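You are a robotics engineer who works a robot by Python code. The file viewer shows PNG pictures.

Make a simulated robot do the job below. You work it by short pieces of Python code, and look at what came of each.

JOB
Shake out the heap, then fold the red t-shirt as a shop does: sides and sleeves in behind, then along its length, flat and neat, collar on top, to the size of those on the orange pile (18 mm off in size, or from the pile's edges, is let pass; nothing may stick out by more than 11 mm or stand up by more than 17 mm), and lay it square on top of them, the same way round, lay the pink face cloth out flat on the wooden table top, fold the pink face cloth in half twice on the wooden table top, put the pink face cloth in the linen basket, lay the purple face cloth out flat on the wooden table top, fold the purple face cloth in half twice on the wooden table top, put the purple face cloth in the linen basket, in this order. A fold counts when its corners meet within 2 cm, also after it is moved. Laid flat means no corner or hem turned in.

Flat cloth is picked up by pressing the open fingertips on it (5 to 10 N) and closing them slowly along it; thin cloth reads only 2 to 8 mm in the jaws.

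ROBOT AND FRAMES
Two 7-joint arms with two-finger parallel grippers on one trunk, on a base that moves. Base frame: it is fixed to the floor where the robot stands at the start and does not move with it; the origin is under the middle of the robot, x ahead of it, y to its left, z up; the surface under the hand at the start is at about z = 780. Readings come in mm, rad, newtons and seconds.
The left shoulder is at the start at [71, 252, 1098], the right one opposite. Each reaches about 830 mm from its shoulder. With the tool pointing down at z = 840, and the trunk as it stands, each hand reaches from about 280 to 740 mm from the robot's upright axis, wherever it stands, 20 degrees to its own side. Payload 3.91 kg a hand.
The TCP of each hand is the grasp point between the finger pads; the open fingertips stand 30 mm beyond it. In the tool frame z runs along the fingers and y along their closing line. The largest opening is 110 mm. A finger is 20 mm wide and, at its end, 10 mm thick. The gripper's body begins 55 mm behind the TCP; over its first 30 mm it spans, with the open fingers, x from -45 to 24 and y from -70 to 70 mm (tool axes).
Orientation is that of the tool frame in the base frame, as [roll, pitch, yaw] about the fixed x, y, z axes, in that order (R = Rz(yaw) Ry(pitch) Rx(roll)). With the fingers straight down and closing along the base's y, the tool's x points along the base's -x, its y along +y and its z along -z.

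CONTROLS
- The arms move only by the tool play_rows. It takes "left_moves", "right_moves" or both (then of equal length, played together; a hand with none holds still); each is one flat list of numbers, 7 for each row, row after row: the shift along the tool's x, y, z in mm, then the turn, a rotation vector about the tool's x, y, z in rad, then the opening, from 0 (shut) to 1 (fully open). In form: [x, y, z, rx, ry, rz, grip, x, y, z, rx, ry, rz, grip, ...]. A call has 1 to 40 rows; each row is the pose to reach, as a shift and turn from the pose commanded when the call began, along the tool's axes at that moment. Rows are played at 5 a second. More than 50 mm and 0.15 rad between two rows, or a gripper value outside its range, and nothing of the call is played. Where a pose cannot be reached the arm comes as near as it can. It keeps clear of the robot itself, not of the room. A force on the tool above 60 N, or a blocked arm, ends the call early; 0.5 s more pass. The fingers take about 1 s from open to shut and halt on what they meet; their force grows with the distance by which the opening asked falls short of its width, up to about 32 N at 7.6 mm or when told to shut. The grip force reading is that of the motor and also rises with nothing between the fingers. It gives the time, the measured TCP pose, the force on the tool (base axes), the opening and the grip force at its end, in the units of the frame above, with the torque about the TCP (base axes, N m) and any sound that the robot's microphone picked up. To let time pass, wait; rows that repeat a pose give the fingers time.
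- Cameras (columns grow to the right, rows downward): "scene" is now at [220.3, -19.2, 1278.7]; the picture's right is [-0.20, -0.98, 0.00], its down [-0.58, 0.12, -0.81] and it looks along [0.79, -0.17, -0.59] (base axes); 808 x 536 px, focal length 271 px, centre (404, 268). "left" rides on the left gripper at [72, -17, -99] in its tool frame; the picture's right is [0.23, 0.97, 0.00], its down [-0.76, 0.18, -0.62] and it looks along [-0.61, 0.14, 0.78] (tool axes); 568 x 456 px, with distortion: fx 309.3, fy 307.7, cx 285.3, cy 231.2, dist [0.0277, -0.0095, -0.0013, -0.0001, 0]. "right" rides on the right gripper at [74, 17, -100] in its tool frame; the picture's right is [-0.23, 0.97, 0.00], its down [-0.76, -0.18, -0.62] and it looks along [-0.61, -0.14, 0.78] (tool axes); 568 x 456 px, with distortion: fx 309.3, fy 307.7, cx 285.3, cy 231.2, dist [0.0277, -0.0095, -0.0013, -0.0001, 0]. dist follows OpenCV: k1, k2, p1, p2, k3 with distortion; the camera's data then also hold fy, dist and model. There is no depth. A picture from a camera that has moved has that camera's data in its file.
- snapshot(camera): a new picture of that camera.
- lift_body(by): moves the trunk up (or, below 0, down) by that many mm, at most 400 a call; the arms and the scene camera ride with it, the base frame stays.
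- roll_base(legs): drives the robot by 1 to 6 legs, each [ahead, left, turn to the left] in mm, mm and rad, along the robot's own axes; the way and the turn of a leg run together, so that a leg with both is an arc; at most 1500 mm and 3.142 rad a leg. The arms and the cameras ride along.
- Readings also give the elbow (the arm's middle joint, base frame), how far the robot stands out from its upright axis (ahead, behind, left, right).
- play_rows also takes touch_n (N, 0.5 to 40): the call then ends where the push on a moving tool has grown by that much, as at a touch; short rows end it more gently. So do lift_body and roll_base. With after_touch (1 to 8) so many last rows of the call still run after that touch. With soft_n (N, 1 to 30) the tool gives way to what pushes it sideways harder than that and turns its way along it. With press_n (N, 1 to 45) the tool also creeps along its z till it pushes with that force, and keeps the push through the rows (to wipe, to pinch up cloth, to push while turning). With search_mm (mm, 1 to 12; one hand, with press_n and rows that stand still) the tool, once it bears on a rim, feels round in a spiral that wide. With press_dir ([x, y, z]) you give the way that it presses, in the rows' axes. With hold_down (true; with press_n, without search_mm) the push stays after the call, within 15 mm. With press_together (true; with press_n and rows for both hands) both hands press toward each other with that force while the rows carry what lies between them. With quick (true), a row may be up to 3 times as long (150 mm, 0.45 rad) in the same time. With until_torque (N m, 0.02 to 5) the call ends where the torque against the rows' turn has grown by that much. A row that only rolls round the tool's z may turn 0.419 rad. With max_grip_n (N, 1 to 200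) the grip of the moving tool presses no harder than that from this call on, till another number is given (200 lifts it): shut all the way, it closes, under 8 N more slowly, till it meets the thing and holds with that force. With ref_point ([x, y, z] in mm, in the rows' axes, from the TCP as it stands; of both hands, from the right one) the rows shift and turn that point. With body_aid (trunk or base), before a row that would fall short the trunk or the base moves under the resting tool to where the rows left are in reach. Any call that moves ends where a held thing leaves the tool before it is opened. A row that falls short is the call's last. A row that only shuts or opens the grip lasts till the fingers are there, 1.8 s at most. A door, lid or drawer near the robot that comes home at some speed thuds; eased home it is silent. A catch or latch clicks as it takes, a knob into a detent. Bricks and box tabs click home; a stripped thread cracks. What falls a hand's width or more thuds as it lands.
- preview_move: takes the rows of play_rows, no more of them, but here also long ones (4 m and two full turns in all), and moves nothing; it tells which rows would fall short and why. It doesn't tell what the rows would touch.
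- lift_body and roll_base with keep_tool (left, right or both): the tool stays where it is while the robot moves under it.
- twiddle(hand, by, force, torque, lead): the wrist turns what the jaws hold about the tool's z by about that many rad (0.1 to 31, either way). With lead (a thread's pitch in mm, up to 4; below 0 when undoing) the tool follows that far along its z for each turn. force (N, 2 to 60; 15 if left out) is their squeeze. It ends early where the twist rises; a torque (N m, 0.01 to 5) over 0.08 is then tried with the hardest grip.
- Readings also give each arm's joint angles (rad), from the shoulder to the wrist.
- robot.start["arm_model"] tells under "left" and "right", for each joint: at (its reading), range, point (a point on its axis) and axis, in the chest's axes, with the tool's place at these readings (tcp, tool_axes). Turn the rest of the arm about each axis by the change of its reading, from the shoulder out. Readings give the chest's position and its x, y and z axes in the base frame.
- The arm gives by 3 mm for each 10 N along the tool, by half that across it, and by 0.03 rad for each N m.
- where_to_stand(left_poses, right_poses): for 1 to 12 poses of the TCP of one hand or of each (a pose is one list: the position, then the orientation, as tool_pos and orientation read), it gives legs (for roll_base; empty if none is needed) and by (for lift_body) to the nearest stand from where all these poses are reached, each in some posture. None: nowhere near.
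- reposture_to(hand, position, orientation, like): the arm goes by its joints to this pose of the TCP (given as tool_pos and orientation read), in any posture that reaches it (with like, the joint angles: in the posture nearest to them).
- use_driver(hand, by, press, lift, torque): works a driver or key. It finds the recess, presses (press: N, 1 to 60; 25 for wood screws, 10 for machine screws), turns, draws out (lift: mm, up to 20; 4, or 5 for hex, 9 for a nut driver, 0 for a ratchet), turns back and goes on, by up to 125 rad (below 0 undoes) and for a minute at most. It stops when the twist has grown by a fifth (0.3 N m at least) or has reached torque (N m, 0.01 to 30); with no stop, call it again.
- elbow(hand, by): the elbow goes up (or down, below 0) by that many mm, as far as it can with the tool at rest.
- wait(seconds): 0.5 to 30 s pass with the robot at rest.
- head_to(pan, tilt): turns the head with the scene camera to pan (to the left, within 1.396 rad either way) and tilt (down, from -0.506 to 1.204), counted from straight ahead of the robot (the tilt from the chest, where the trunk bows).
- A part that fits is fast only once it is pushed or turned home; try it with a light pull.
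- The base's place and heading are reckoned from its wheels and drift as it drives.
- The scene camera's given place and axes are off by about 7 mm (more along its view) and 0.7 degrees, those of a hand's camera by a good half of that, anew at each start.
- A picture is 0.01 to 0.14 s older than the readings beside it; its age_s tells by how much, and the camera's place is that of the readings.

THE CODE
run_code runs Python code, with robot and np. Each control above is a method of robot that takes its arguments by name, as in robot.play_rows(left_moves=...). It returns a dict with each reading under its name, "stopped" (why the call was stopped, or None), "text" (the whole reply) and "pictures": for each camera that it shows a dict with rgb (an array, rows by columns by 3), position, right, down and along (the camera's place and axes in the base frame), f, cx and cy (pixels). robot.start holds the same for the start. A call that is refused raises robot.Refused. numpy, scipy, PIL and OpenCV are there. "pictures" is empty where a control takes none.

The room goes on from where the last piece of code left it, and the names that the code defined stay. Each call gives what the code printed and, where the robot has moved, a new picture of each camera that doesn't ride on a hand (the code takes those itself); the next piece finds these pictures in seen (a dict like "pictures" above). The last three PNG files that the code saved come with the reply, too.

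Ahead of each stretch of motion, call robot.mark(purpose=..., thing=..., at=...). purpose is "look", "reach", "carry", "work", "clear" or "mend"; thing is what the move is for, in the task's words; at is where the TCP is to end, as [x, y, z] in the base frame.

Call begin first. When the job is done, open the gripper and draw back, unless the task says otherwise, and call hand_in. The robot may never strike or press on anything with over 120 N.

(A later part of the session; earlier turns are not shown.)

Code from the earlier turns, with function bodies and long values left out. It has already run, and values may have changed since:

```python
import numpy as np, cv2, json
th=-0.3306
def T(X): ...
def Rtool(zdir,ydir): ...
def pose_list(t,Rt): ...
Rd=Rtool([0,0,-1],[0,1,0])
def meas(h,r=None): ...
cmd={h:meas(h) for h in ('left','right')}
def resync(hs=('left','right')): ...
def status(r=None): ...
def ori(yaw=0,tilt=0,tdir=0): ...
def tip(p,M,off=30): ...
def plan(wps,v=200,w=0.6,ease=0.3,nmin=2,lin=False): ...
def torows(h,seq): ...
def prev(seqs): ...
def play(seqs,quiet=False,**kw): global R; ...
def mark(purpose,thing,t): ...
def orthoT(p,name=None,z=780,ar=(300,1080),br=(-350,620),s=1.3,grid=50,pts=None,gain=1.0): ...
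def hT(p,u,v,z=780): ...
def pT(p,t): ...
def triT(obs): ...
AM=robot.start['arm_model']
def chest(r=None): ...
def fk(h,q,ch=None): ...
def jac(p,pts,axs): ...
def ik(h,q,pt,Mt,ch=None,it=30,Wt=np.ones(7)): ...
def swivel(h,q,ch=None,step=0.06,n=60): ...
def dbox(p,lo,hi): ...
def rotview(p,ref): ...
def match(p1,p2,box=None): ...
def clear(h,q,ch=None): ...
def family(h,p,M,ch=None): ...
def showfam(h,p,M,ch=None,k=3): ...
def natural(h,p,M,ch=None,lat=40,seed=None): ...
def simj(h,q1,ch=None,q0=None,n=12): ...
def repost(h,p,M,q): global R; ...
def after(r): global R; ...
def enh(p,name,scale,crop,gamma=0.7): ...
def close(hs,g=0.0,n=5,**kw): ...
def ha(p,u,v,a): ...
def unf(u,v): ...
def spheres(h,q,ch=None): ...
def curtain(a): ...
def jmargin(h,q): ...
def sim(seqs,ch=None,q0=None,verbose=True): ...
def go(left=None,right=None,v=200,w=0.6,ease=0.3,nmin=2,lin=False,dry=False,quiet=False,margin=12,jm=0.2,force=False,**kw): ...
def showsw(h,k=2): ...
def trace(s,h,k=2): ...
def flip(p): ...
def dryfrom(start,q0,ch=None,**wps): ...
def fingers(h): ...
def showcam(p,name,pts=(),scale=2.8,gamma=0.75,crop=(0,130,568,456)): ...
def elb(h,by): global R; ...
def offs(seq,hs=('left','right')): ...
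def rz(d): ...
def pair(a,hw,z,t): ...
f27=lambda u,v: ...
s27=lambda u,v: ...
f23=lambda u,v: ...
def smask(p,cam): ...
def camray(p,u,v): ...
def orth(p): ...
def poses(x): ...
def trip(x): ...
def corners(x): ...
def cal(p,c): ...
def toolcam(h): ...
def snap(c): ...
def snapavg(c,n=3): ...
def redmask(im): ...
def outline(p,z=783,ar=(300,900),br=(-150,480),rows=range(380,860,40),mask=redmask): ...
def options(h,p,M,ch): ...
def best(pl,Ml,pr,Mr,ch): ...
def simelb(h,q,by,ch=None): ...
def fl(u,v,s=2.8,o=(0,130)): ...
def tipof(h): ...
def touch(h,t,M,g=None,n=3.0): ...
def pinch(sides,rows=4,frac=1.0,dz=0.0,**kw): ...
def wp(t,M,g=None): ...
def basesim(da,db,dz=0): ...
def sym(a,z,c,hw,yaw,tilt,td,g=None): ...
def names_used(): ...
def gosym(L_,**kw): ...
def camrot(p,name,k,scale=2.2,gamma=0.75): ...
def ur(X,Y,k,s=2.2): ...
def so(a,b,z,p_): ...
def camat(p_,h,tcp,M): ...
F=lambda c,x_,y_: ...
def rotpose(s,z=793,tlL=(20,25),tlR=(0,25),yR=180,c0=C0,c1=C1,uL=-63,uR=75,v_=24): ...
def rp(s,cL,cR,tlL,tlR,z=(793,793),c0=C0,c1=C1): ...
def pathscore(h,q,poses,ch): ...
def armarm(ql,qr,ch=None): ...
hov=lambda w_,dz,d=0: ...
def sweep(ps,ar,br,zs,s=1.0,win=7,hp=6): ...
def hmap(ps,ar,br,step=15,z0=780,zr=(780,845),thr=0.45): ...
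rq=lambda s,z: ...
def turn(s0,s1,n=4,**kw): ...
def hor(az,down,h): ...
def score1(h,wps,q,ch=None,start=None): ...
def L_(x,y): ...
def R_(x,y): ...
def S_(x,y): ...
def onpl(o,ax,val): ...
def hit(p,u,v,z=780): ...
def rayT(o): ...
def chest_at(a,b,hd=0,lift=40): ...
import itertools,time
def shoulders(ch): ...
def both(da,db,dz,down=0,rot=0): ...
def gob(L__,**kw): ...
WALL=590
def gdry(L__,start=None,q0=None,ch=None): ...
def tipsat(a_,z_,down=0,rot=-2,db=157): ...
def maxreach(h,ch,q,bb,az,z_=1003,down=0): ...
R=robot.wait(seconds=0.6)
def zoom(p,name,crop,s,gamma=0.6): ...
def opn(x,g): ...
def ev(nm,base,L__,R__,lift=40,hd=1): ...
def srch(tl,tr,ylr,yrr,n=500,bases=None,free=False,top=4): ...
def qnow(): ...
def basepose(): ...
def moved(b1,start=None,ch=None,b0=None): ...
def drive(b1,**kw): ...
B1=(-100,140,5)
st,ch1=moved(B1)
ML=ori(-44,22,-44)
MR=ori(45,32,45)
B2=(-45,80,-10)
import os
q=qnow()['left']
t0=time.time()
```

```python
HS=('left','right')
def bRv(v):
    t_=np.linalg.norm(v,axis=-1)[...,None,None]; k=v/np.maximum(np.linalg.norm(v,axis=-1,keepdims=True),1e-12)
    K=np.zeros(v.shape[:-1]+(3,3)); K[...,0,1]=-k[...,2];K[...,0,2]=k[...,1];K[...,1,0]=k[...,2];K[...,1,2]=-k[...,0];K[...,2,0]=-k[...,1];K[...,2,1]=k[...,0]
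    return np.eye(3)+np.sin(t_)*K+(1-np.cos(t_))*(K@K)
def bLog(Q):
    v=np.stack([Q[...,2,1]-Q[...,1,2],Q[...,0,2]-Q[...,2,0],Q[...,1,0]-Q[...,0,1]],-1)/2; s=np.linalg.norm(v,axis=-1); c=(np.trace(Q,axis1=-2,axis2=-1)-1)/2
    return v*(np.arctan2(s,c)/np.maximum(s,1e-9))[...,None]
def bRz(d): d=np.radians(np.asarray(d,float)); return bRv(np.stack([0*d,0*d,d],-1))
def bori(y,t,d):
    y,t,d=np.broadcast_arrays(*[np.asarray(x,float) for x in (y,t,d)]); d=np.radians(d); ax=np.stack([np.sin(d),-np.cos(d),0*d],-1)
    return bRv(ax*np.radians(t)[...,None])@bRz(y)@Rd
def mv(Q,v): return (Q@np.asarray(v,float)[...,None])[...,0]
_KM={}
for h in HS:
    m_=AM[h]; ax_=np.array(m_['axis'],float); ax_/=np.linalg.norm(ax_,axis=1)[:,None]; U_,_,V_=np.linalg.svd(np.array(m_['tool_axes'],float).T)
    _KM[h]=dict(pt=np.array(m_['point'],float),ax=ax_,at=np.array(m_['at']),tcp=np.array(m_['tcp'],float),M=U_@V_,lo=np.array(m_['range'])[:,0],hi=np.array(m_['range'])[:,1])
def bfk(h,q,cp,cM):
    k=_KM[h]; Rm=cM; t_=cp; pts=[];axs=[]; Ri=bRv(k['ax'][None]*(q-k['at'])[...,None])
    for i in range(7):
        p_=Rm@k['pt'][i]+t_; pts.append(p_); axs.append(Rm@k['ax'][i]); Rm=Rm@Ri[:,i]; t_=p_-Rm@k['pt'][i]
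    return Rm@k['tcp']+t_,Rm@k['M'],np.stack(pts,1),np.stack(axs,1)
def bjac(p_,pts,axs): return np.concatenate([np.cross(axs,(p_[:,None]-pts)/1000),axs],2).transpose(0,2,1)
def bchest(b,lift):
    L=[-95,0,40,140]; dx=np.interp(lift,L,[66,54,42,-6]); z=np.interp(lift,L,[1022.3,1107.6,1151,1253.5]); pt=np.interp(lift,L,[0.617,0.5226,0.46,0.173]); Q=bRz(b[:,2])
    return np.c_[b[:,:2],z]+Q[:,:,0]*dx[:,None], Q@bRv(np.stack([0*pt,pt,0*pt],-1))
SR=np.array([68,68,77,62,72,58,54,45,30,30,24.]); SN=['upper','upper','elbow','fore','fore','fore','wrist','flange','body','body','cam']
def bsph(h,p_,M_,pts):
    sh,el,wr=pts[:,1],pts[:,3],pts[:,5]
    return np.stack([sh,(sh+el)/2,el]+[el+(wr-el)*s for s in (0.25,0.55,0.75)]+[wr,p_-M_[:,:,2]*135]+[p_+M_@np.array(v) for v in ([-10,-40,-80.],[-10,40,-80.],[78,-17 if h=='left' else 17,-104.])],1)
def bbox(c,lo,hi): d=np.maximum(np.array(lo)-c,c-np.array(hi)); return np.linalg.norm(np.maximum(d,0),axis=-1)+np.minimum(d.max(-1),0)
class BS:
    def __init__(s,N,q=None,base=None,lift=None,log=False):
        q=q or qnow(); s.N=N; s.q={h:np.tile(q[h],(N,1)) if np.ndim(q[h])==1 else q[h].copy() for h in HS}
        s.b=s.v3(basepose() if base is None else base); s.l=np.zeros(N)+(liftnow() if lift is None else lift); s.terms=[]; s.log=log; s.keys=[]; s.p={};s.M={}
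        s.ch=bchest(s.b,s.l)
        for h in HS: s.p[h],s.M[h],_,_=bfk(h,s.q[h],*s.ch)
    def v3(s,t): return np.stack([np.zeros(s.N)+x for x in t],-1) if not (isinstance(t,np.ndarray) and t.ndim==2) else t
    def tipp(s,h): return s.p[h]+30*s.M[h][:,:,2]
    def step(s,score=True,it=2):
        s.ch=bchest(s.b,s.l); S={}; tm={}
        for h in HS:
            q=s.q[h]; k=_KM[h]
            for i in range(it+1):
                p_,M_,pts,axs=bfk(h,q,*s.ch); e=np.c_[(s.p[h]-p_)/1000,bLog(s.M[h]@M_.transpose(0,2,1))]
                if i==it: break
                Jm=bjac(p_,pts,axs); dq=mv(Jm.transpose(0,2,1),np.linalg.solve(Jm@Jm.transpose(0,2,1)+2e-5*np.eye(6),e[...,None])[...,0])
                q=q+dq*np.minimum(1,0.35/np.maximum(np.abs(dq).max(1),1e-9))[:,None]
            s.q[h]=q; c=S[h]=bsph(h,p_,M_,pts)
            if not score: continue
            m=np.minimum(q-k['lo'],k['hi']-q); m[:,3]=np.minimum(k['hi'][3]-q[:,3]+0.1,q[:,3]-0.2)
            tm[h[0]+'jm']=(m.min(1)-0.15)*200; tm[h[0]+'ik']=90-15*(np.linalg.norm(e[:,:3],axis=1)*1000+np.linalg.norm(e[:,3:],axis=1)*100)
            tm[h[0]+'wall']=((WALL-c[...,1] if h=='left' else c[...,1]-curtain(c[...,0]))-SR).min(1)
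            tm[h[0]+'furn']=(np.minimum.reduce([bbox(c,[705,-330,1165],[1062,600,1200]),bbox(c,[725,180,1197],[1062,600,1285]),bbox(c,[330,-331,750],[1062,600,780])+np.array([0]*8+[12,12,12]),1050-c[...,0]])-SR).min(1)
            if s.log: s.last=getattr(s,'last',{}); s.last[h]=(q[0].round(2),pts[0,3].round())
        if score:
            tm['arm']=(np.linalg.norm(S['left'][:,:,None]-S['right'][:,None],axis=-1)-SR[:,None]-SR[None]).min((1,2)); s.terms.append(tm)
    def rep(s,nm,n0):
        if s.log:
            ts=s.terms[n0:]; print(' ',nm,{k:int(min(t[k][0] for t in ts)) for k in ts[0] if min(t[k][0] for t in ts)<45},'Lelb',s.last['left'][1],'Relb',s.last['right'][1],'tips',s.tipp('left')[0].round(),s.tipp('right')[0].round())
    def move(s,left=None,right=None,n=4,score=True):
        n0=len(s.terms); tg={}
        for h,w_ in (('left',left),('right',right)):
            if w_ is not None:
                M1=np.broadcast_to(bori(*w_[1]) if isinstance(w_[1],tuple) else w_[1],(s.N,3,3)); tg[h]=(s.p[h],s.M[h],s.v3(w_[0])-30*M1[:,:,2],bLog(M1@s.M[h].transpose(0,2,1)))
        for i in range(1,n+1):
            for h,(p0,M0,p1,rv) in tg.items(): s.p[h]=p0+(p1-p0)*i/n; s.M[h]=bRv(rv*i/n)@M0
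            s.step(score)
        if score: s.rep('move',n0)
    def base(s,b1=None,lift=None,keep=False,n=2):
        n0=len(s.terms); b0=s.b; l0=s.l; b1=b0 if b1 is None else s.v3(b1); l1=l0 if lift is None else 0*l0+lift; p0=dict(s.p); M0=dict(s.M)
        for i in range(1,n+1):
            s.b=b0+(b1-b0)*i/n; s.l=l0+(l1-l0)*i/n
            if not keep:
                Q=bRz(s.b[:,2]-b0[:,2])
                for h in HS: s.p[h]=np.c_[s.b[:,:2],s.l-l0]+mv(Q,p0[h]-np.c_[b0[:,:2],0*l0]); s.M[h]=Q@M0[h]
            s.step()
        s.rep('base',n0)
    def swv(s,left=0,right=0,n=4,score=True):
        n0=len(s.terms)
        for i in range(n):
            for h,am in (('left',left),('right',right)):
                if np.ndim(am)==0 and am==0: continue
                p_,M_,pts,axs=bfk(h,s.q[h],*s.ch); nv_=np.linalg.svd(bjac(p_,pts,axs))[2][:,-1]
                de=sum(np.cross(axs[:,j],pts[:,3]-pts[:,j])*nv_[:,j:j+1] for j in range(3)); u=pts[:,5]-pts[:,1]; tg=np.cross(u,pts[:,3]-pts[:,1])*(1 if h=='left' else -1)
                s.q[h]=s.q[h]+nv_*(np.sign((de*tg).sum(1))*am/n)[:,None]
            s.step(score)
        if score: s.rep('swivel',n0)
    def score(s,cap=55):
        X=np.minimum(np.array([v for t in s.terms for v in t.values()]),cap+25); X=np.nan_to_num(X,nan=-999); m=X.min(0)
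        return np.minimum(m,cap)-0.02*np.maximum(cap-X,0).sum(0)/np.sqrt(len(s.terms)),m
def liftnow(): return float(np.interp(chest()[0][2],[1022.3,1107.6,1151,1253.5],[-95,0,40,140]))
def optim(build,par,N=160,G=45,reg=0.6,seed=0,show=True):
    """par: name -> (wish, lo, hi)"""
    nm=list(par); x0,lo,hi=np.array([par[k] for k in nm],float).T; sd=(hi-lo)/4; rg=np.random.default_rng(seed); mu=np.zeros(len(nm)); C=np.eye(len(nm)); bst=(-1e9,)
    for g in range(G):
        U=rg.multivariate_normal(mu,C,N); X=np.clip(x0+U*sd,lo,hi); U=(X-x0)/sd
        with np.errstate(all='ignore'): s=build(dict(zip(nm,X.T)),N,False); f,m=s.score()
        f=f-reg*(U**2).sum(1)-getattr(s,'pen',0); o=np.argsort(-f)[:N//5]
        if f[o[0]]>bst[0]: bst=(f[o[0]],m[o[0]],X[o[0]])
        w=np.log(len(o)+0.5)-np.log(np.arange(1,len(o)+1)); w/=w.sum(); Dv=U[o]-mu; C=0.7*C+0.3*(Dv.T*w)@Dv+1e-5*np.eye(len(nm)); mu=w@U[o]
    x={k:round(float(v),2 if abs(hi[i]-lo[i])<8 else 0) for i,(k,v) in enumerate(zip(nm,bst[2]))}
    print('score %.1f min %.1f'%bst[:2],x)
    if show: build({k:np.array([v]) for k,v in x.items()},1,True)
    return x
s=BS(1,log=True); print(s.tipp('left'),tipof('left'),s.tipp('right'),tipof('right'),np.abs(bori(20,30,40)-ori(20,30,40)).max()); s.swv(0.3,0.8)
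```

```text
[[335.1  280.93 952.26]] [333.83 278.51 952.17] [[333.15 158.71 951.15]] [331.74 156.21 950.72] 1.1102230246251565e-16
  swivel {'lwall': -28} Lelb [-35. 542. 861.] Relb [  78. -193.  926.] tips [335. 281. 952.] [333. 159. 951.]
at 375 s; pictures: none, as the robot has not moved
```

```python
def unfoldb(x,N,log,far='left'):
    s=BS(N,log=log); aF,aN=570,378; aL,aR=(aF,aN) if far=='left' else (aN,aF)
    s.base((x['a1'],x['b1'],x['h1']),lift=x['lf']); s.swv(x['sl'],x['sr'])
    oL=(x['yl'],x['tl'],x['yl']); oR=(x['yr'],x['tr'],x['yr'])
    s.move(((aL,345,860),oL),((aR,335,860),oR),n=7); s.move(((aL,342,785),oL),((aR,342,785),oR),n=2)
    oL2=(x['yl2'],x['tl2'],x['dl2']); oR2=(x['yr2'],x['tr2'],x['dr2'])
    s.move(((aL,318,865),oL),((aR,318,865),oR),n=2)
    s.move(((aL+x['da'],x['bm']+x['db'],940),oL2),((aR+x['da'],x['bm']-x['db'],940),oR2),n=3)
    s.base((x['a2'],x['b2'],x['h2']))
    tl_,tr_=s.tipp('left'),s.tipp('right'); s.pen=0.3*np.maximum(0,-45-(tl_[:,1]+tr_[:,1])/2)+0.3*np.maximum(0,np.abs(tl_[:,0]-aL)-35)+0.3*np.maximum(0,np.abs(tl_[:,1]-tr_[:,1])-35)
    oL3=(x['yl3'],x['tl3'],x['dl3']); oR3=(x['yr3'],x['tr3'],x['dr3'])
    s.move(((aL,-85,875),oL3),((aR,-85,875),oR3),n=4); s.move(((aL,-140,800),oL3),((aR,-140,800),oR3),n=2)
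    return s
par=dict(a1=(-100,-220,0),b1=(140,70,190),h1=(5,-5,14),lf=(40,-20,100),sl=(0,-0.8,1.5),sr=(1,-0.5,2.2),yl=(-20,-48,10),tl=(22,0,40),yr=(30,0,52),tr=(28,0,40),
 yl2=(-20,-70,20),tl2=(28,0,50),dl2=(-30,-90,30),yr2=(20,-30,70),tr2=(25,0,50),dr2=(30,-30,90),da=(0,-30,30),bm=(240,190,270),db=(0,-18,18),a2=(-40,-150,10),b2=(80,60,190),h2=(-10,-18,5),
 yl3=(-15,-55,30),tl3=(28,0,45),dl3=(-40,-90,30),yr3=(10,-40,55),tr3=(25,0,45),dr3=(45,-30,90))
t0=time.time(); xu=optim(unfoldb,par,N=200,G=60); print(time.time()-t0)
par2=dict(par); par2.update(yl=(-10,-45,25),yr=(20,-20,40))
xu2=optim(lambda x,N,l:unfoldb(x,N,l,'right'),par2,N=200,G=60)
```

```text
score 17.7 min 35.5 {'a1': -76.0, 'b1': 101.0, 'h1': 4.0, 'lf': 63.0, 'sl': 0.19, 'sr': 1.78, 'yl': -48.0, 'tl': 39.0, 'yr': 52.0, 'tr': 40.0, 'yl2': -15.0, 'tl2': 33.0, 'dl2': -46.0, 'yr2': 23.0, 'tr2': 34.0, 'dr2': 43.0, 'da': 3.0, 'bm': 241.0, 'db': 18.0, 'a2': -63.0, 'b2': 62.0, 'h2': -17.0, 'yl3': -45.0, 'tl3': 41.0, 'dl3': -48.0, 'yr3': -9.0, 'tr3': 24.0, 'dr3': 64.0}
  base {'lwall': 35} Lelb [ 60. 451. 864.] Relb [ 144. -183.  872.] tips [470. 248. 975.] [475. 126. 973.]
  swivel {'lwall': 36} Lelb [ 75. 476. 879.] Relb [ 304. -236. 1090.] tips [470. 248. 975.] [475. 126. 973.]
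  move {'lwall': 36, 'rjm': 38} Lelb [181. 463. 945.] Relb [259. -79. 979.] tips [570. 345. 860.] [378. 335. 860.]
  move {'rjm': 34} Lelb [170. 451. 929.] Relb [238. -73. 954.] tips [570. 342. 785.] [378. 342. 785.]
  move {'rjm': 42} Lelb [185. 451. 943.] Relb [262. -96. 979.] tips [570. 318. 865.] [378. 318. 865.]
  move {'ljm': 37, 'rjm': 39} Lelb [225. 398. 974.] Relb [ 269. -135.  983.] tips [573. 259. 940.] [381. 223. 940.]
  base {'ljm': 37, 'rjm': 39} Lelb [325. 231. 974.] Relb [ 175. -282.  983.] tips [600. -23. 940.] [407.  12. 940.]
  move {'rjm': 40} Lelb [275. 225. 921.] Relb [ 119. -344.  953.] tips [570. -85. 875.] [378. -85. 875.]
  move {'ljm': 37, 'rwall': 37} Lelb [262. 188. 922.] Relb [  76. -369.  936.] tips [ 570. -140.  800.] [ 378. -140.  800.]
9.912818670272827
score 7.1 min 31.5 {'a1': -29.0, 'b1': 84.0, 'h1': 13.0, 'lf': 70.0, 'sl': 0.21, 'sr': 2.05, 'yl': -41.0, 'tl': 40.0, 'yr': 39.0, 'tr': 40.0, 'yl2': -8.0, 'tl2': 49.0, 'dl2': -37.0, 'yr2': 23.0, 'tr2': 28.0, 'dr2': 25.0, 'da': 12.0, 'bm': 226.0, 'db': -18.0, 'a2': -25.0, 'b2': 60.0, 'h2': -8.0, 'yl3': -55.0, 'tl3': 45.0, 'dl3': -53.0, 'yr3': 8.0, 'tr3': 24.0, 'dr3': 47.0}
  base {'lwall': 33} Lelb [ 49. 451. 873.] Relb [ 233. -163.  881.] tips [487. 314. 982.] [511. 194. 980.]
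  swivel {'lwall': 31} Lelb [ 61. 481. 889.] Relb [ 404. -174. 1138.] tips [487. 314. 982.] [511. 194. 980.]
  move {'ljm': 39, 'lwall': 30} Lelb [  7. 480. 875.] Relb [ 363.  -46. 1045.] tips [378. 345. 860.] [570. 335. 860.]
  move {'lwall': 40, 'rjm': 29} Lelb [-23. 465. 865.] Relb [ 339.  -24. 1018.] tips [378. 342. 785.] [570. 342. 785.]
  move {} Lelb [ 15. 466. 870.] Relb [ 368.  -66. 1044.] tips [378. 318. 865.] [570. 318. 865.]
  move {'ljm': 29} Lelb [ 56. 349. 855.] Relb [ 389.  -88. 1088.] tips [390. 208. 940.] [582. 244. 940.]
  base {'ljm': 29} Lelb [149. 277. 855.] Relb [ 304. -251. 1088.] tips [411.  26. 940.] [603. -10. 940.]
  move {'ljm': 38} Lelb [154. 259. 858.] Relb [ 262. -333. 1045.] tips [378. -85. 875.] [570. -85. 875.]
  move {'ljm': 32} Lelb [139. 238. 857.] Relb [ 237. -351. 1018.] tips [ 378. -140.  800.] [ 570. -140.  800.]
at 375 s; pictures: none, as the robot has not moved
```

```python
_sc=BS.score
def setcap(c): BS.score=lambda s,cap=c:_sc(s,cap)
setcap(32)
par.update(lf=(41,40.9,41.1),sl=(0,-0.001,0.001),b2=(85,68,190),h2=(-10,-15,5))
xu=optim(unfoldb,par,N=200,G=70,reg=0.5)
```

```text
score 10.9 min 24.7 {'a1': -83.0, 'b1': 108.0, 'h1': 2.0, 'lf': 41.0, 'sl': -0.0, 'sr': 1.65, 'yl': -48.0, 'tl': 40.0, 'yr': 49.0, 'tr': 40.0, 'yl2': 8.0, 'tl2': 39.0, 'dl2': -33.0, 'yr2': 26.0, 'tr2': 36.0, 'dr2': 56.0, 'da': -6.0, 'bm': 222.0, 'db': 11.0, 'a2': -51.0, 'b2': 68.0, 'h2': -15.0, 'yl3': -55.0, 'tl3': 45.0, 'dl3': -41.0, 'yr3': 7.0, 'tr3': 27.0, 'dr3': 43.0}
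  base {'lwall': 35} Lelb [ 67. 451. 837.] Relb [ 129. -181.  844.] tips [468. 236. 953.] [468. 113. 951.]
  swivel {} Lelb [ 67. 451. 837.] Relb [ 285. -247. 1041.] tips [468. 236. 953.] [468. 113. 951.]
  move {'rjm': 26, 'arm': 38} Lelb [191. 442. 908.] Relb [240. -64. 942.] tips [570. 345. 860.] [378. 335. 860.]
  move {'rjm': 25, 'arm': 32} Lelb [174. 434. 890.] Relb [220. -64. 918.] tips [570. 342. 785.] [378. 342. 785.]
  move {'rjm': 31, 'arm': 32} Lelb [194. 428. 907.] Relb [243. -80. 940.] tips [570. 318. 865.] [378. 318. 865.]
  move {'ljm': 25, 'rjm': 32, 'arm': 24} Lelb [210. 326. 916.] Relb [ 245. -137.  933.] tips [564. 233. 940.] [372. 211. 940.]
  base {'ljm': 24, 'rjm': 32, 'arm': 24} Lelb [293. 191. 916.] Relb [ 191. -262.  933.] tips [604.  -2. 940.] [414.  33. 940.]
  move {'ljm': 29, 'lfurn': 44, 'rjm': 29, 'arm': 37} Lelb [268. 217. 885.] Relb [ 125. -347.  912.] tips [570. -85. 875.] [378. -85. 875.]
  move {'ljm': 24, 'rwall': 25} Lelb [253. 187. 885.] Relb [  68. -381.  899.] tips [ 570. -140.  800.] [ 378. -140.  800.]
at 375 s; pictures: none, as the robot has not moved
```

```python
mark('mend','red t-shirt',(470,330,880))
drive((-83,108,2))
elb('right',200); resync()
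ML=ori(-46,38,-46); MR=ori(48,38,48)
go(left=[wp((566,345,860),ML,0.31)],right=[wp((376,325,860),MR,0.31)],v=150,w=0.7)
p=snapavg('scene',4); pl=snapavg('left',3); pr=snapavg('right',3)
orthoT(p,'o.png',z=790,s=2,ar=(280,760),br=(50,450),grid=50)
showcam(pl,'l.png',[(570,340,785)],scale=2.2,crop=(0,0,568,456)); showcam(pr,'r.png',[(378,340,785)],scale=2.2,crop=(0,0,568,456))
```

```text
t 377.1 stopped None
  left [440.1 237.6 958.6] z [ 0.97 -0.12 -0.19] y [ 0.19 -0.    0.98] w 28.0 gf 0.1 F [ 0.8 -2.4 -0.7] elb [ 67. 448. 837.] q [ 0.7   0.31 -0.62  2.23 -0.34 -1.06 -0.89]
  right [441.3 103.9 957.4] z [ 0.95  0.26 -0.19] y [-0.19  0.   -0.98] w 27.8 gf 0.0 F [ 0.1  0.1 -1. ] elb [ 132. -184.  844.] q [ 0.84  0.2  -0.85  2.1  -0.46 -1.12 -0.75]
base [-83.12 105.11] 0.039 [570.0, 290.0, 410.0, 370.0] chest [ -39.61  105.56 1151.7 ] [ 0.9   0.03 -0.44] [-406.0, 109.0]
pose [-83.1 105.1   2.2]
elbow right [ 287. -251. 1037.] [ 1.7   0.45 -1.74  2.11 -0.23 -1.46  0.14] None
  sim left ikerr 0.2 jm 0.39 j4 {'wall': (66, 'elbow')} q [ 1.13  0.2  -0.05  1.43  0.68 -1.6  -0.69] elb [192. 431. 905.]
  sim right ikerr 0.2 jm 0.27 j2 {} q [ 1.32 -0.13 -1.21  1.61  0.43 -1.41  0.61] elb [240. -65. 937.]
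  arm-arm 35
left joints allow a turn about the tool's z of: [2.618, -1.396]|right joints allow a turn about the tool's z of: [1.047, -3.84]|stops so far: 6
t 382.7 stopped None
  left [553.2 358.4 882.4] z [ 0.43 -0.44 -0.79] y [ 0.72  0.7  -0.  ] w 34.0 gf 0.1 F [ 0.3 -1.3 -0.5] elb [191. 433. 905.] q [ 1.12  0.21 -0.06  1.43  0.69 -1.6  -0.68]
  right [363.5 311.1 884.2] z [ 0.42  0.46 -0.79] y [-0.74  0.67 -0.  ] w 33.8 gf 0.1 F [ 0.3  0.1 -0.2] elb [239. -66. 938.] q [ 1.32 -0.13 -1.21  1.61  0.43 -1.41  0.61]
at 383 s; pictures: scene, o.png, l.png, r.png
```

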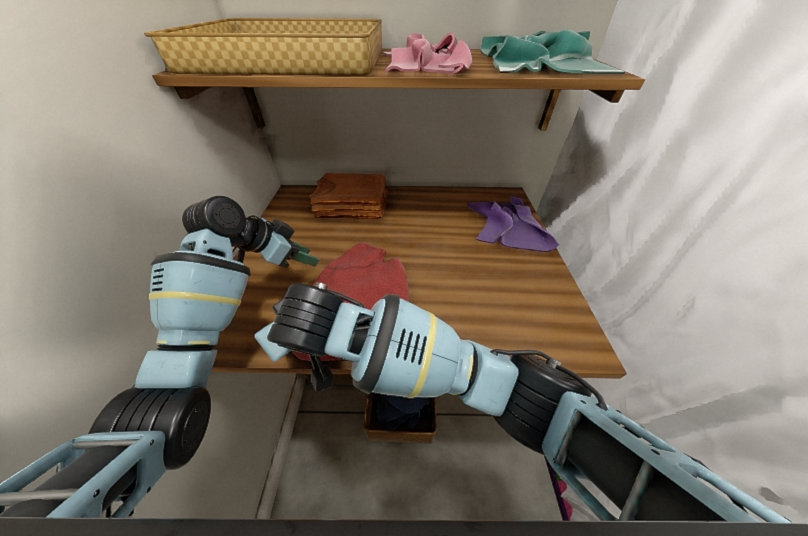

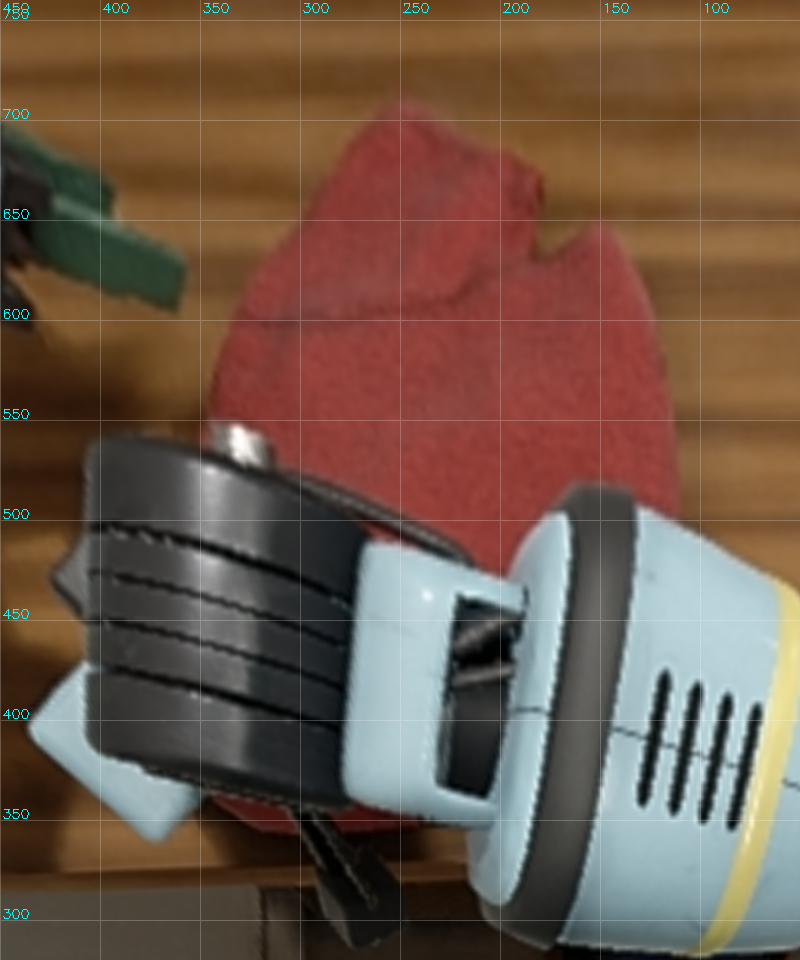

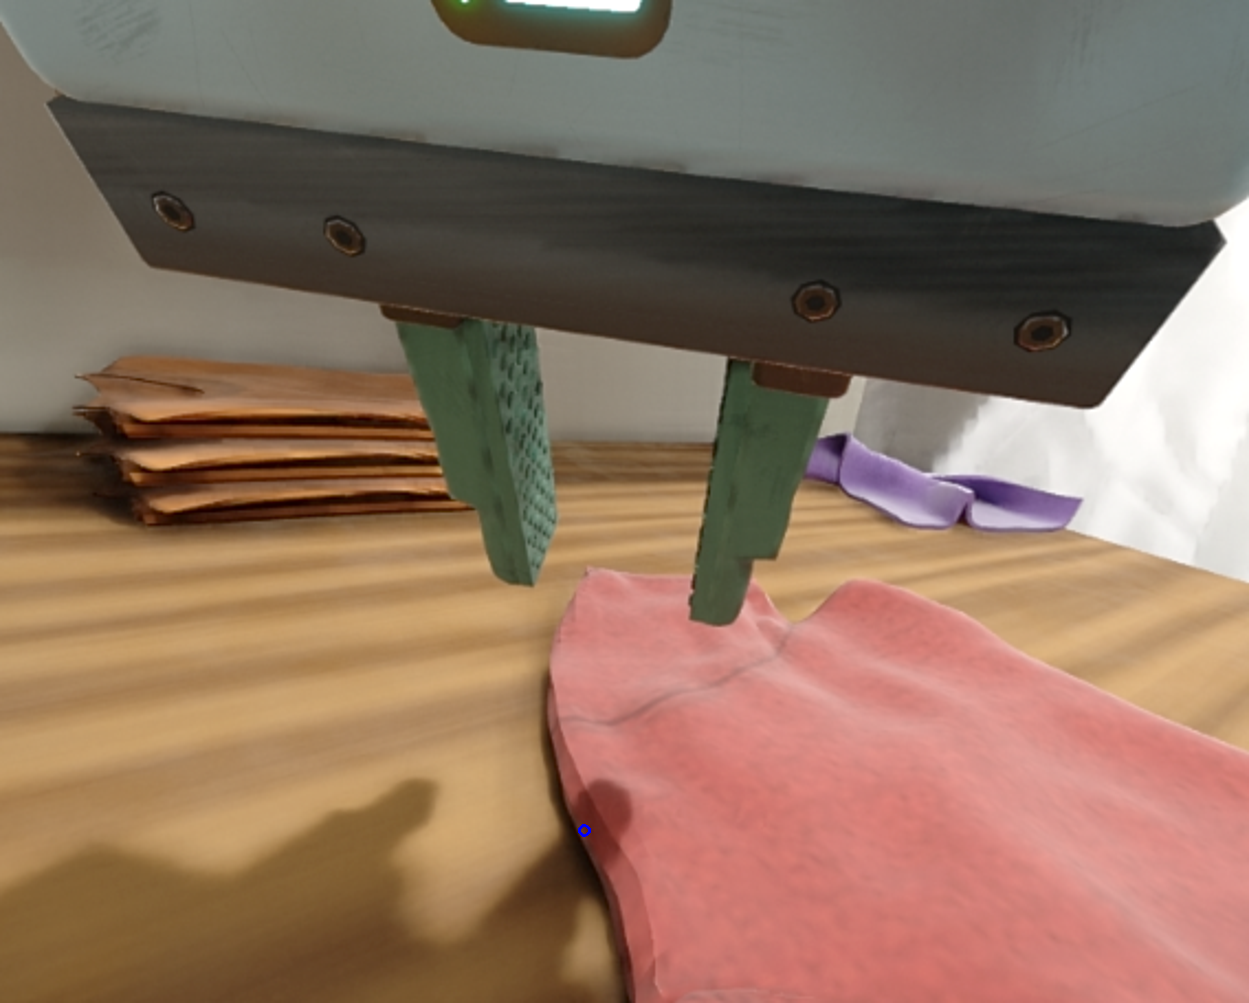

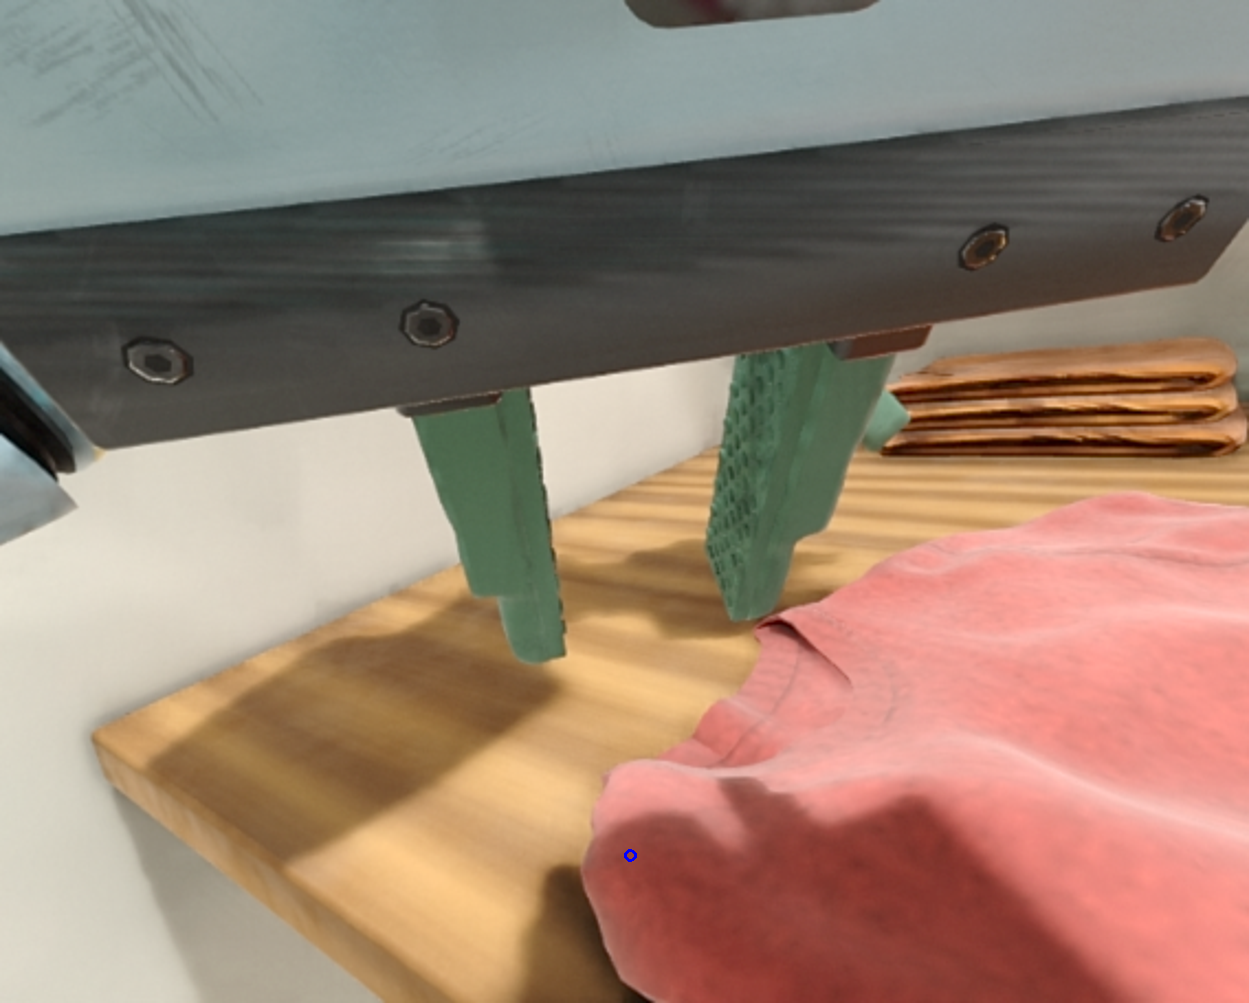

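```python
def Fc(c,x,y,s=2.2): return (c,567-((x+0.5)/s-0.5),455-((y+0.5)/s-0.5))
print(pT(pr,(378,340,785)),Fc(pr,630,855)[1:])
for x,y in ((620,975),(585,865),(605,780),(640,760),(700,740),(757,630)): print('R',(x,y),[onpl(Fc(pr,x,y),2,z_)[:2] for z_ in (783,792,802)])
for x,y in ((630,990),(585,850),(550,720),(555,640)): print('L',(x,y),[onpl(Fc(pl,x,y),2,z_)[:2] for z_ in (783,792)])
print('table corner',onpl(Fc(pr,93,735),2,780),'edge',onpl(Fc(pr,430,975),2,780))
```

```text
[280.69  66.59] (280.90909090909093, 66.63636363636368)
R (620, 975) [array([352.1, 323.8]), array([346.6, 318. ]), array([340.5, 311.5])]
R (585, 865) [array([371.3, 350. ]), array([364.5, 342.4]), array([356.9, 333.9])]
R (605, 780) [array([399.7, 366.2]), array([391. , 357.5]), array([381.3, 347.9])]
R (640, 760) [array([412.4, 362.2]), array([402.8, 353.8]), array([392.1, 344.4])]
R (700, 740) [array([429.5, 350.6]), array([418.8, 343. ]), array([406.8, 334.5])]
R (757, 630) [array([506.3, 368.7]), array([490.3, 359.8]), array([472.6, 350. ])]
L (630, 990) [array([529.9, 354. ]), array([524.6, 359.5])]
L (585, 850) [array([565.8, 342.1]), array([558.1, 348.4])]
L (550, 720) [array([619.3, 322. ]), array([608. , 329.6])]
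L (555, 640) [array([668.2, 291.5]), array([653.7, 301.2])]
table corner [326.7 584.4 780. ] edge [331.9 363.1 780. ]
at 383 s; pictures: none, as the robot has not moved
```

```python
mark('mend','red t-shirt',(470,338,808))
go(left=[wp((571,331,800),ML,0.33)],right=[wp((382,342,815),MR,0.36)],v=90,quiet=True,margin=5)
touch('left',(571,331,778),ML,n=4); touch('right',(382,343,778),MR,n=4)
pinch({'left':-1,'right':-1},rows=5)
pl=snapavg('left',2); pr=snapavg('right',2); showcam(pl,'l.png',scale=2); showcam(pr,'r.png',scale=2)
```

```text
left joints allow a turn about the tool's z of: [2.443, -0.873]|right joints allow a turn about the tool's z of: [0.873, -3.316]|stops so far: 6
left joints allow a turn about the tool's z of: [2.443, -0.873]|stops so far: 6|stopped in row 4 (left hand): the force on the tool changed by as much as was asked; the commanded pose now lies on the row's line, as far along as the tool got
left touch at [570.63 331.77 790.76] F [ 0.8 -0.7  1. ] True
right joints allow a turn about the tool's z of: [0.873, -3.142]|stops so far: 6|stopped in row 8 (right hand): the force on the tool changed by as much as was asked; the commanded pose now lies on the row's line, as far along as the tool got
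right touch at [381.31 342.81 791.26] F [ 0.2 -0.   1.6] True
left joints allow a turn about the tool's z of: [2.618, -1.396]|right joints allow a turn about the tool's z of: [1.047, -3.316]|stops so far: 6
t 389.3 stopped None
  left [545.  333.8 814.4] z [ 0.43 -0.44 -0.79] y [ 0.72  0.7  -0.  ] w 2.0 gf 32.2 F [ 1.1 -0.1  1.9] elb [166. 418. 880.] q [ 1.02  0.17 -0.09  1.39  0.66 -1.44 -0.72]
  right [382.6 316.7 815.3] z [ 0.42  0.46 -0.78] y [-0.74  0.67 -0.01] w 5.5 gf 5.5 F [-0.3  0.5  0.8] elb [223. -65. 920.] q [ 1.25 -0.13 -1.25  1.44  0.37 -1.21  0.56]
at 389 s; pictures: scene, l.png, r.png
```

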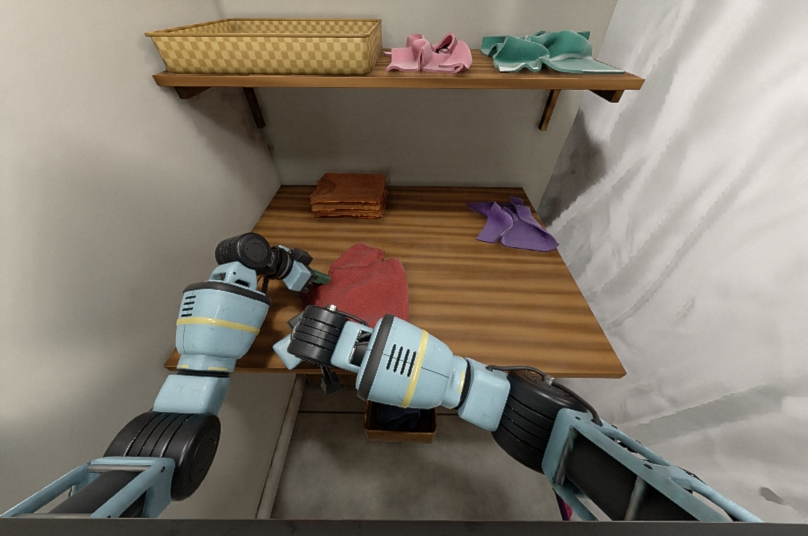

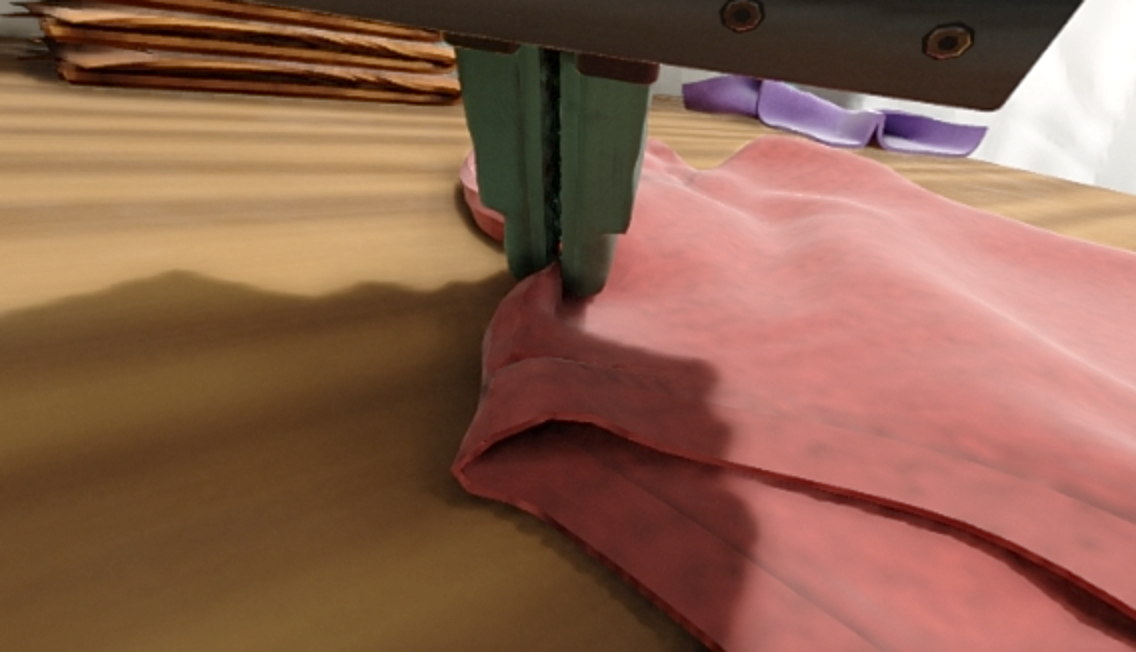

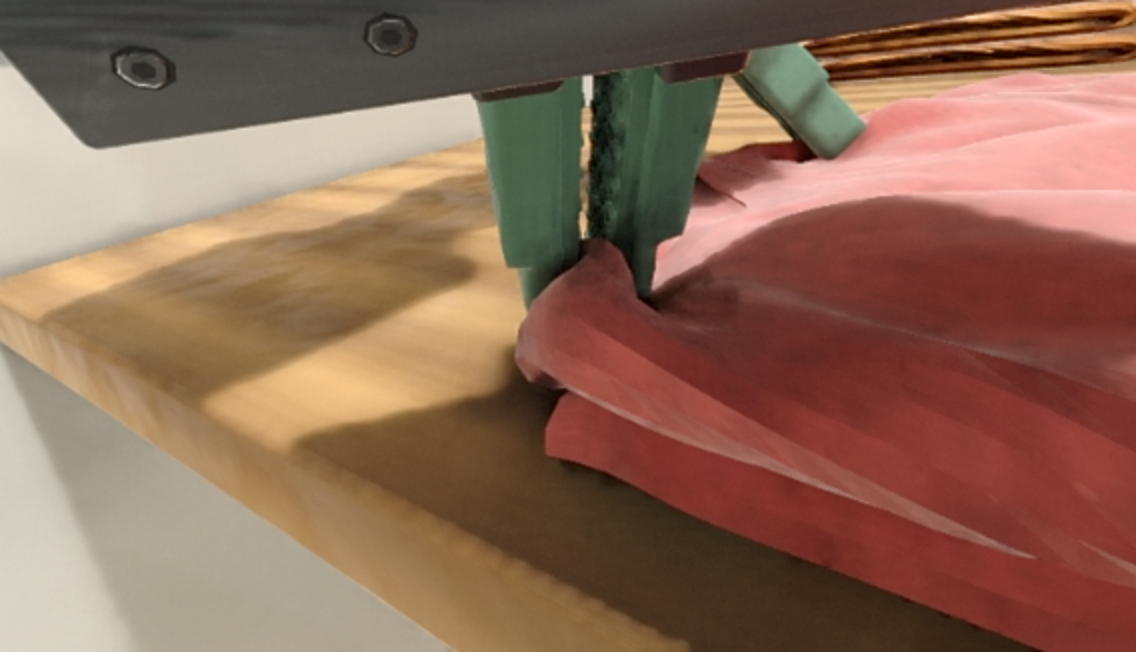

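```python
mark('mend','red t-shirt',(470,220,965))
print(tipof('left'),tipof('right'))
go(left=[wp((560,312,825),ML,0),wp((562,296,872),ori(-34,38,-42),0)],right=[wp((393,322,825),MR,0),wp((392,298,872),ori(44,38,50),0)],v=80,margin=5)
pl=snapavg('left',2); pr=snapavg('right',2); showcam(pl,'l.png',scale=2); showcam(pr,'r.png',scale=2)
```

```text
[558.65 320.2  790.76] [394.91 330.57 791.26]
  sim left ikerr 0.2 jm 0.39 j6 {'table': (48, 'cam')} q [ 1.11  0.1  -0.09  1.53  0.56 -1.62 -0.4 ] elb [191. 399. 897.]
  sim right ikerr 0.2 jm 0.27 j2 {'table': (69, 'cam')} q [ 1.31 -0.07 -1.13  1.67  0.48 -1.43  0.61] elb [242. -87. 934.]
  arm-arm 10
left joints allow a turn about the tool's z of: [2.967, -1.047]|right joints allow a turn about the tool's z of: [1.222, -4.538]|stops so far: 6
t 391.4 stopped None
  left [547.6 309.  896.1] z [ 0.46 -0.41 -0.79] y [ 0.58  0.81 -0.09] w 2.0 gf 32.2 F [ 0.9 -1.  -0.1] elb [190. 401. 897.] q [ 1.1   0.11 -0.09  1.54  0.56 -1.61 -0.39]
  right [380.2 283.5 894.6] z [ 0.4   0.47 -0.79] y [-0.71  0.7   0.06] w 5.5 gf 5.6 F [ 0.2  0.3 -0.3] elb [242. -88. 934.] q [ 1.31 -0.06 -1.13  1.67  0.48 -1.42  0.61]
at 392 s; pictures: scene, l.png, r.png
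```

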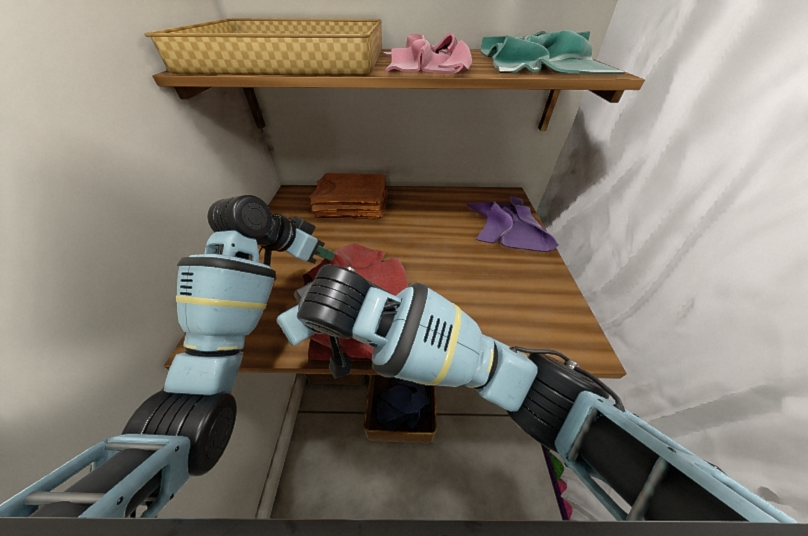

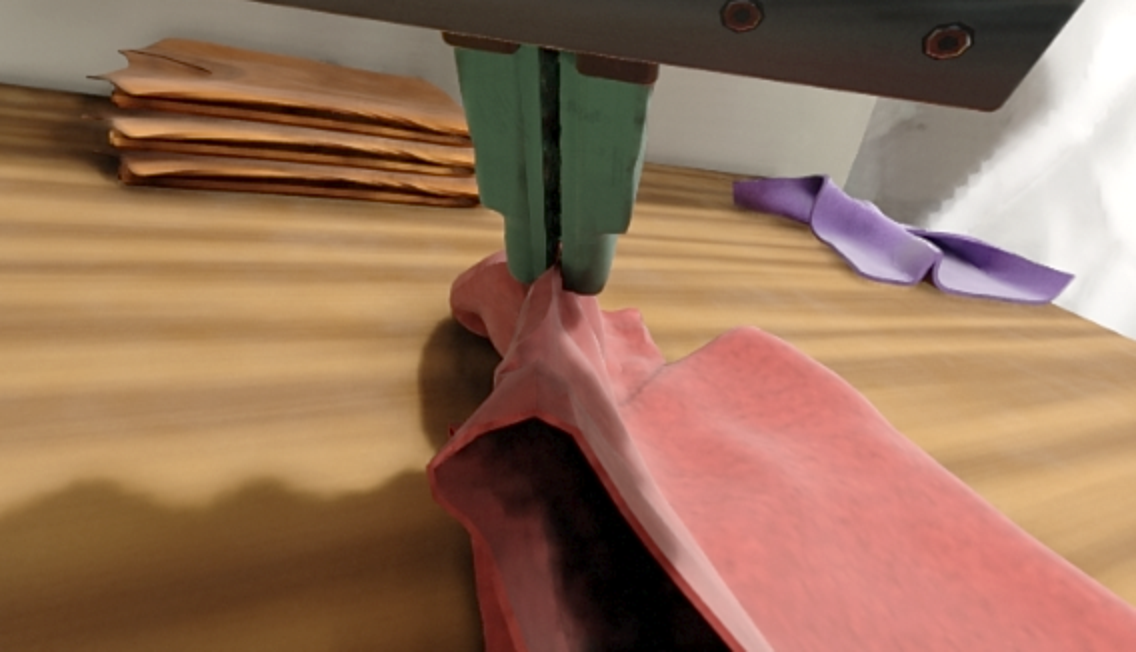

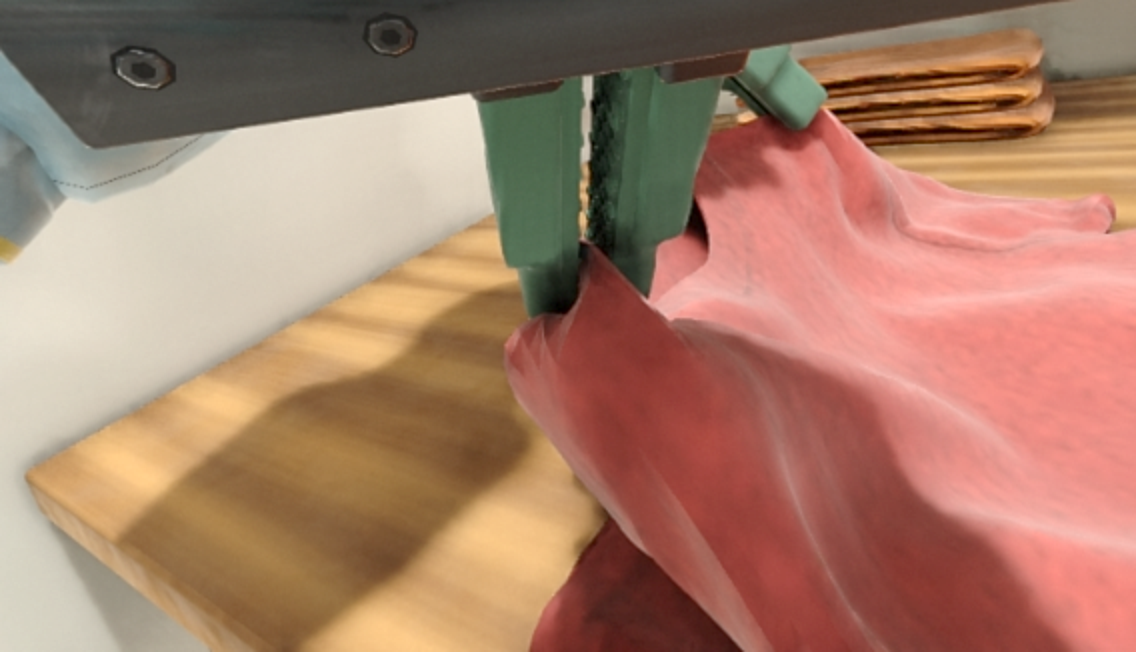

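```python
def unf2(x,N,log):
    s=BS(N,log=log); aL,aR=564,391
    oL2=(x['yl2'],x['tl2'],x['dl2']); oR2=(x['yr2'],x['tr2'],x['dr2'])
    s.move(((aL+x['da'],x['bm']+x['db'],935),oL2),((aR+x['da'],x['bm']-x['db'],935),oR2),n=3)
    s.terms=s.terms[1:]
    s.base((x['a2'],x['b2'],x['h2']))
    tl_,tr_=s.tipp('left'),s.tipp('right'); s.pen=0.3*np.maximum(0,-45-(tl_[:,1]+tr_[:,1])/2)+0.3*np.maximum(0,np.abs(tl_[:,0]-aL)-30)+0.3*np.maximum(0,np.abs(tl_[:,1]-tr_[:,1])-30)
    oL3=(x['yl3'],x['tl3'],x['dl3']); oR3=(x['yr3'],x['tr3'],x['dr3'])
    s.move(((aL+5,-70,870),oL3),((aR+5,-70,870),oR3),n=4); s.move(((aL+8,-120,800),oL3),((aR+8,-120,800),oR3),n=2)
    return s
par3={k:par[k] for k in ('yl2','tl2','dl2','yr2','tr2','dr2','da','bm','db','a2','b2','h2','yl3','tl3','dl3','yr3','tr3','dr3')}
xu=optim(unf2,par3,N=200,G=60,reg=0.4)
```

```text
score 22.2 min 29.2 {'yl2': -2.0, 'tl2': 40.0, 'dl2': -17.0, 'yr2': 19.0, 'tr2': 45.0, 'dr2': 79.0, 'da': -14.0, 'bm': 223.0, 'db': 11.0, 'a2': -50.0, 'b2': 68.0, 'h2': -15.0, 'yl3': -55.0, 'tl3': 45.0, 'dl3': -41.0, 'yr3': 13.0, 'tr3': 26.0, 'dr3': 44.0}
  move {'ljm': 29, 'arm': 19} Lelb [191. 327. 897.] Relb [ 218. -148.  902.] tips [550. 234. 935.] [377. 212. 935.]
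  base {'ljm': 29, 'arm': 35} Lelb [277. 199. 897.] Relb [ 162. -262.  902.] tips [593.   4. 935.] [421.  34. 935.]
  move {'ljm': 33, 'lfurn': 42, 'rjm': 32, 'arm': 41} Lelb [261. 223. 877.] Relb [ 142. -332.  916.] tips [569. -70. 870.] [396. -70. 870.]
  move {'ljm': 29, 'rwall': 43} Lelb [248. 197. 877.] Relb [  95. -363.  901.] tips [ 572. -120.  800.] [ 399. -120.  800.]
at 392 s; pictures: none, as the robot has not moved
```

```python
mark('mend','red t-shirt',(480,-120,825))
go(left=[wp((552,236,935),ori(-4,40,-18),0)],right=[wp((379,214,935),ori(20,44,77),0)],v=100,margin=5)
drive((-50,68,-15))
print(tipof('left'),tipof('right'))
p=snapavg('scene',3); zoom(p,'s.png',(200,170,560,400),3.5,0.8)
```

```text
sim left ikerr 0.1 jm 0.3 j6 {} q [ 1.11 -0.1  -0.2   1.75  0.12 -1.7   0.18] elb [193. 329. 898.]
  sim right ikerr 0.1 jm 0.35 j2 {} q [ 1.16  0.09 -0.73  1.92  0.86 -1.55  0.83] elb [ 222. -146.  904.]
  arm-arm 13
left joints allow a turn about the tool's z of: [4.712, -0.698]|right joints allow a turn about the tool's z of: [1.745, -6.283]|stops so far: 6
t 393.6 stopped None
  left [533.5 242.2 958.2] z [ 0.61 -0.2  -0.77] y [ 0.12  0.98 -0.16] w 2.0 gf 32.0 F [ 0.7 -1.   0. ] elb [193. 326. 897.] q [ 1.1  -0.1  -0.19  1.75  0.11 -1.7   0.18]
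  right [373.5 193.3 955.8] z [ 0.16  0.67 -0.72] y [-0.4   0.71  0.58] w 5.2 gf 5.3 F [0.7 0.4 0. ] elb [ 220. -145.  903.] q [ 1.16  0.09 -0.73  1.92  0.85 -1.55  0.83]
t 395.4 stopped None
  left [579.9  18.2 957.9] z [ 0.53 -0.37 -0.77] y [ 0.4   0.9  -0.16] w 2.0 gf 32.0 F [-0.1 -1.4 -0.1] elb [278. 199. 897.] q [ 1.1  -0.1  -0.19  1.75  0.11 -1.7   0.18]
  right [412.7  18.4 955.6] z [ 0.35  0.6  -0.72] y [-0.17  0.8   0.58] w 5.2 gf 4.9 F [0.4 0.  0. ] elb [ 167. -261.  903.] q [ 1.16  0.09 -0.73  1.92  0.85 -1.55  0.83]
base [-55.09  64.09] -0.257 [650.0, 290.0, 310.0, 330.0] chest [  -8.11   55.05 1152.  ] [ 0.87 -0.23 -0.44] [-406.0, 108.0]
pose [-55.1  64.1 -14.7]
[595.72   7.16 934.95] [423.25  36.31 934.01]
at 396 s; pictures: scene, s.png
```

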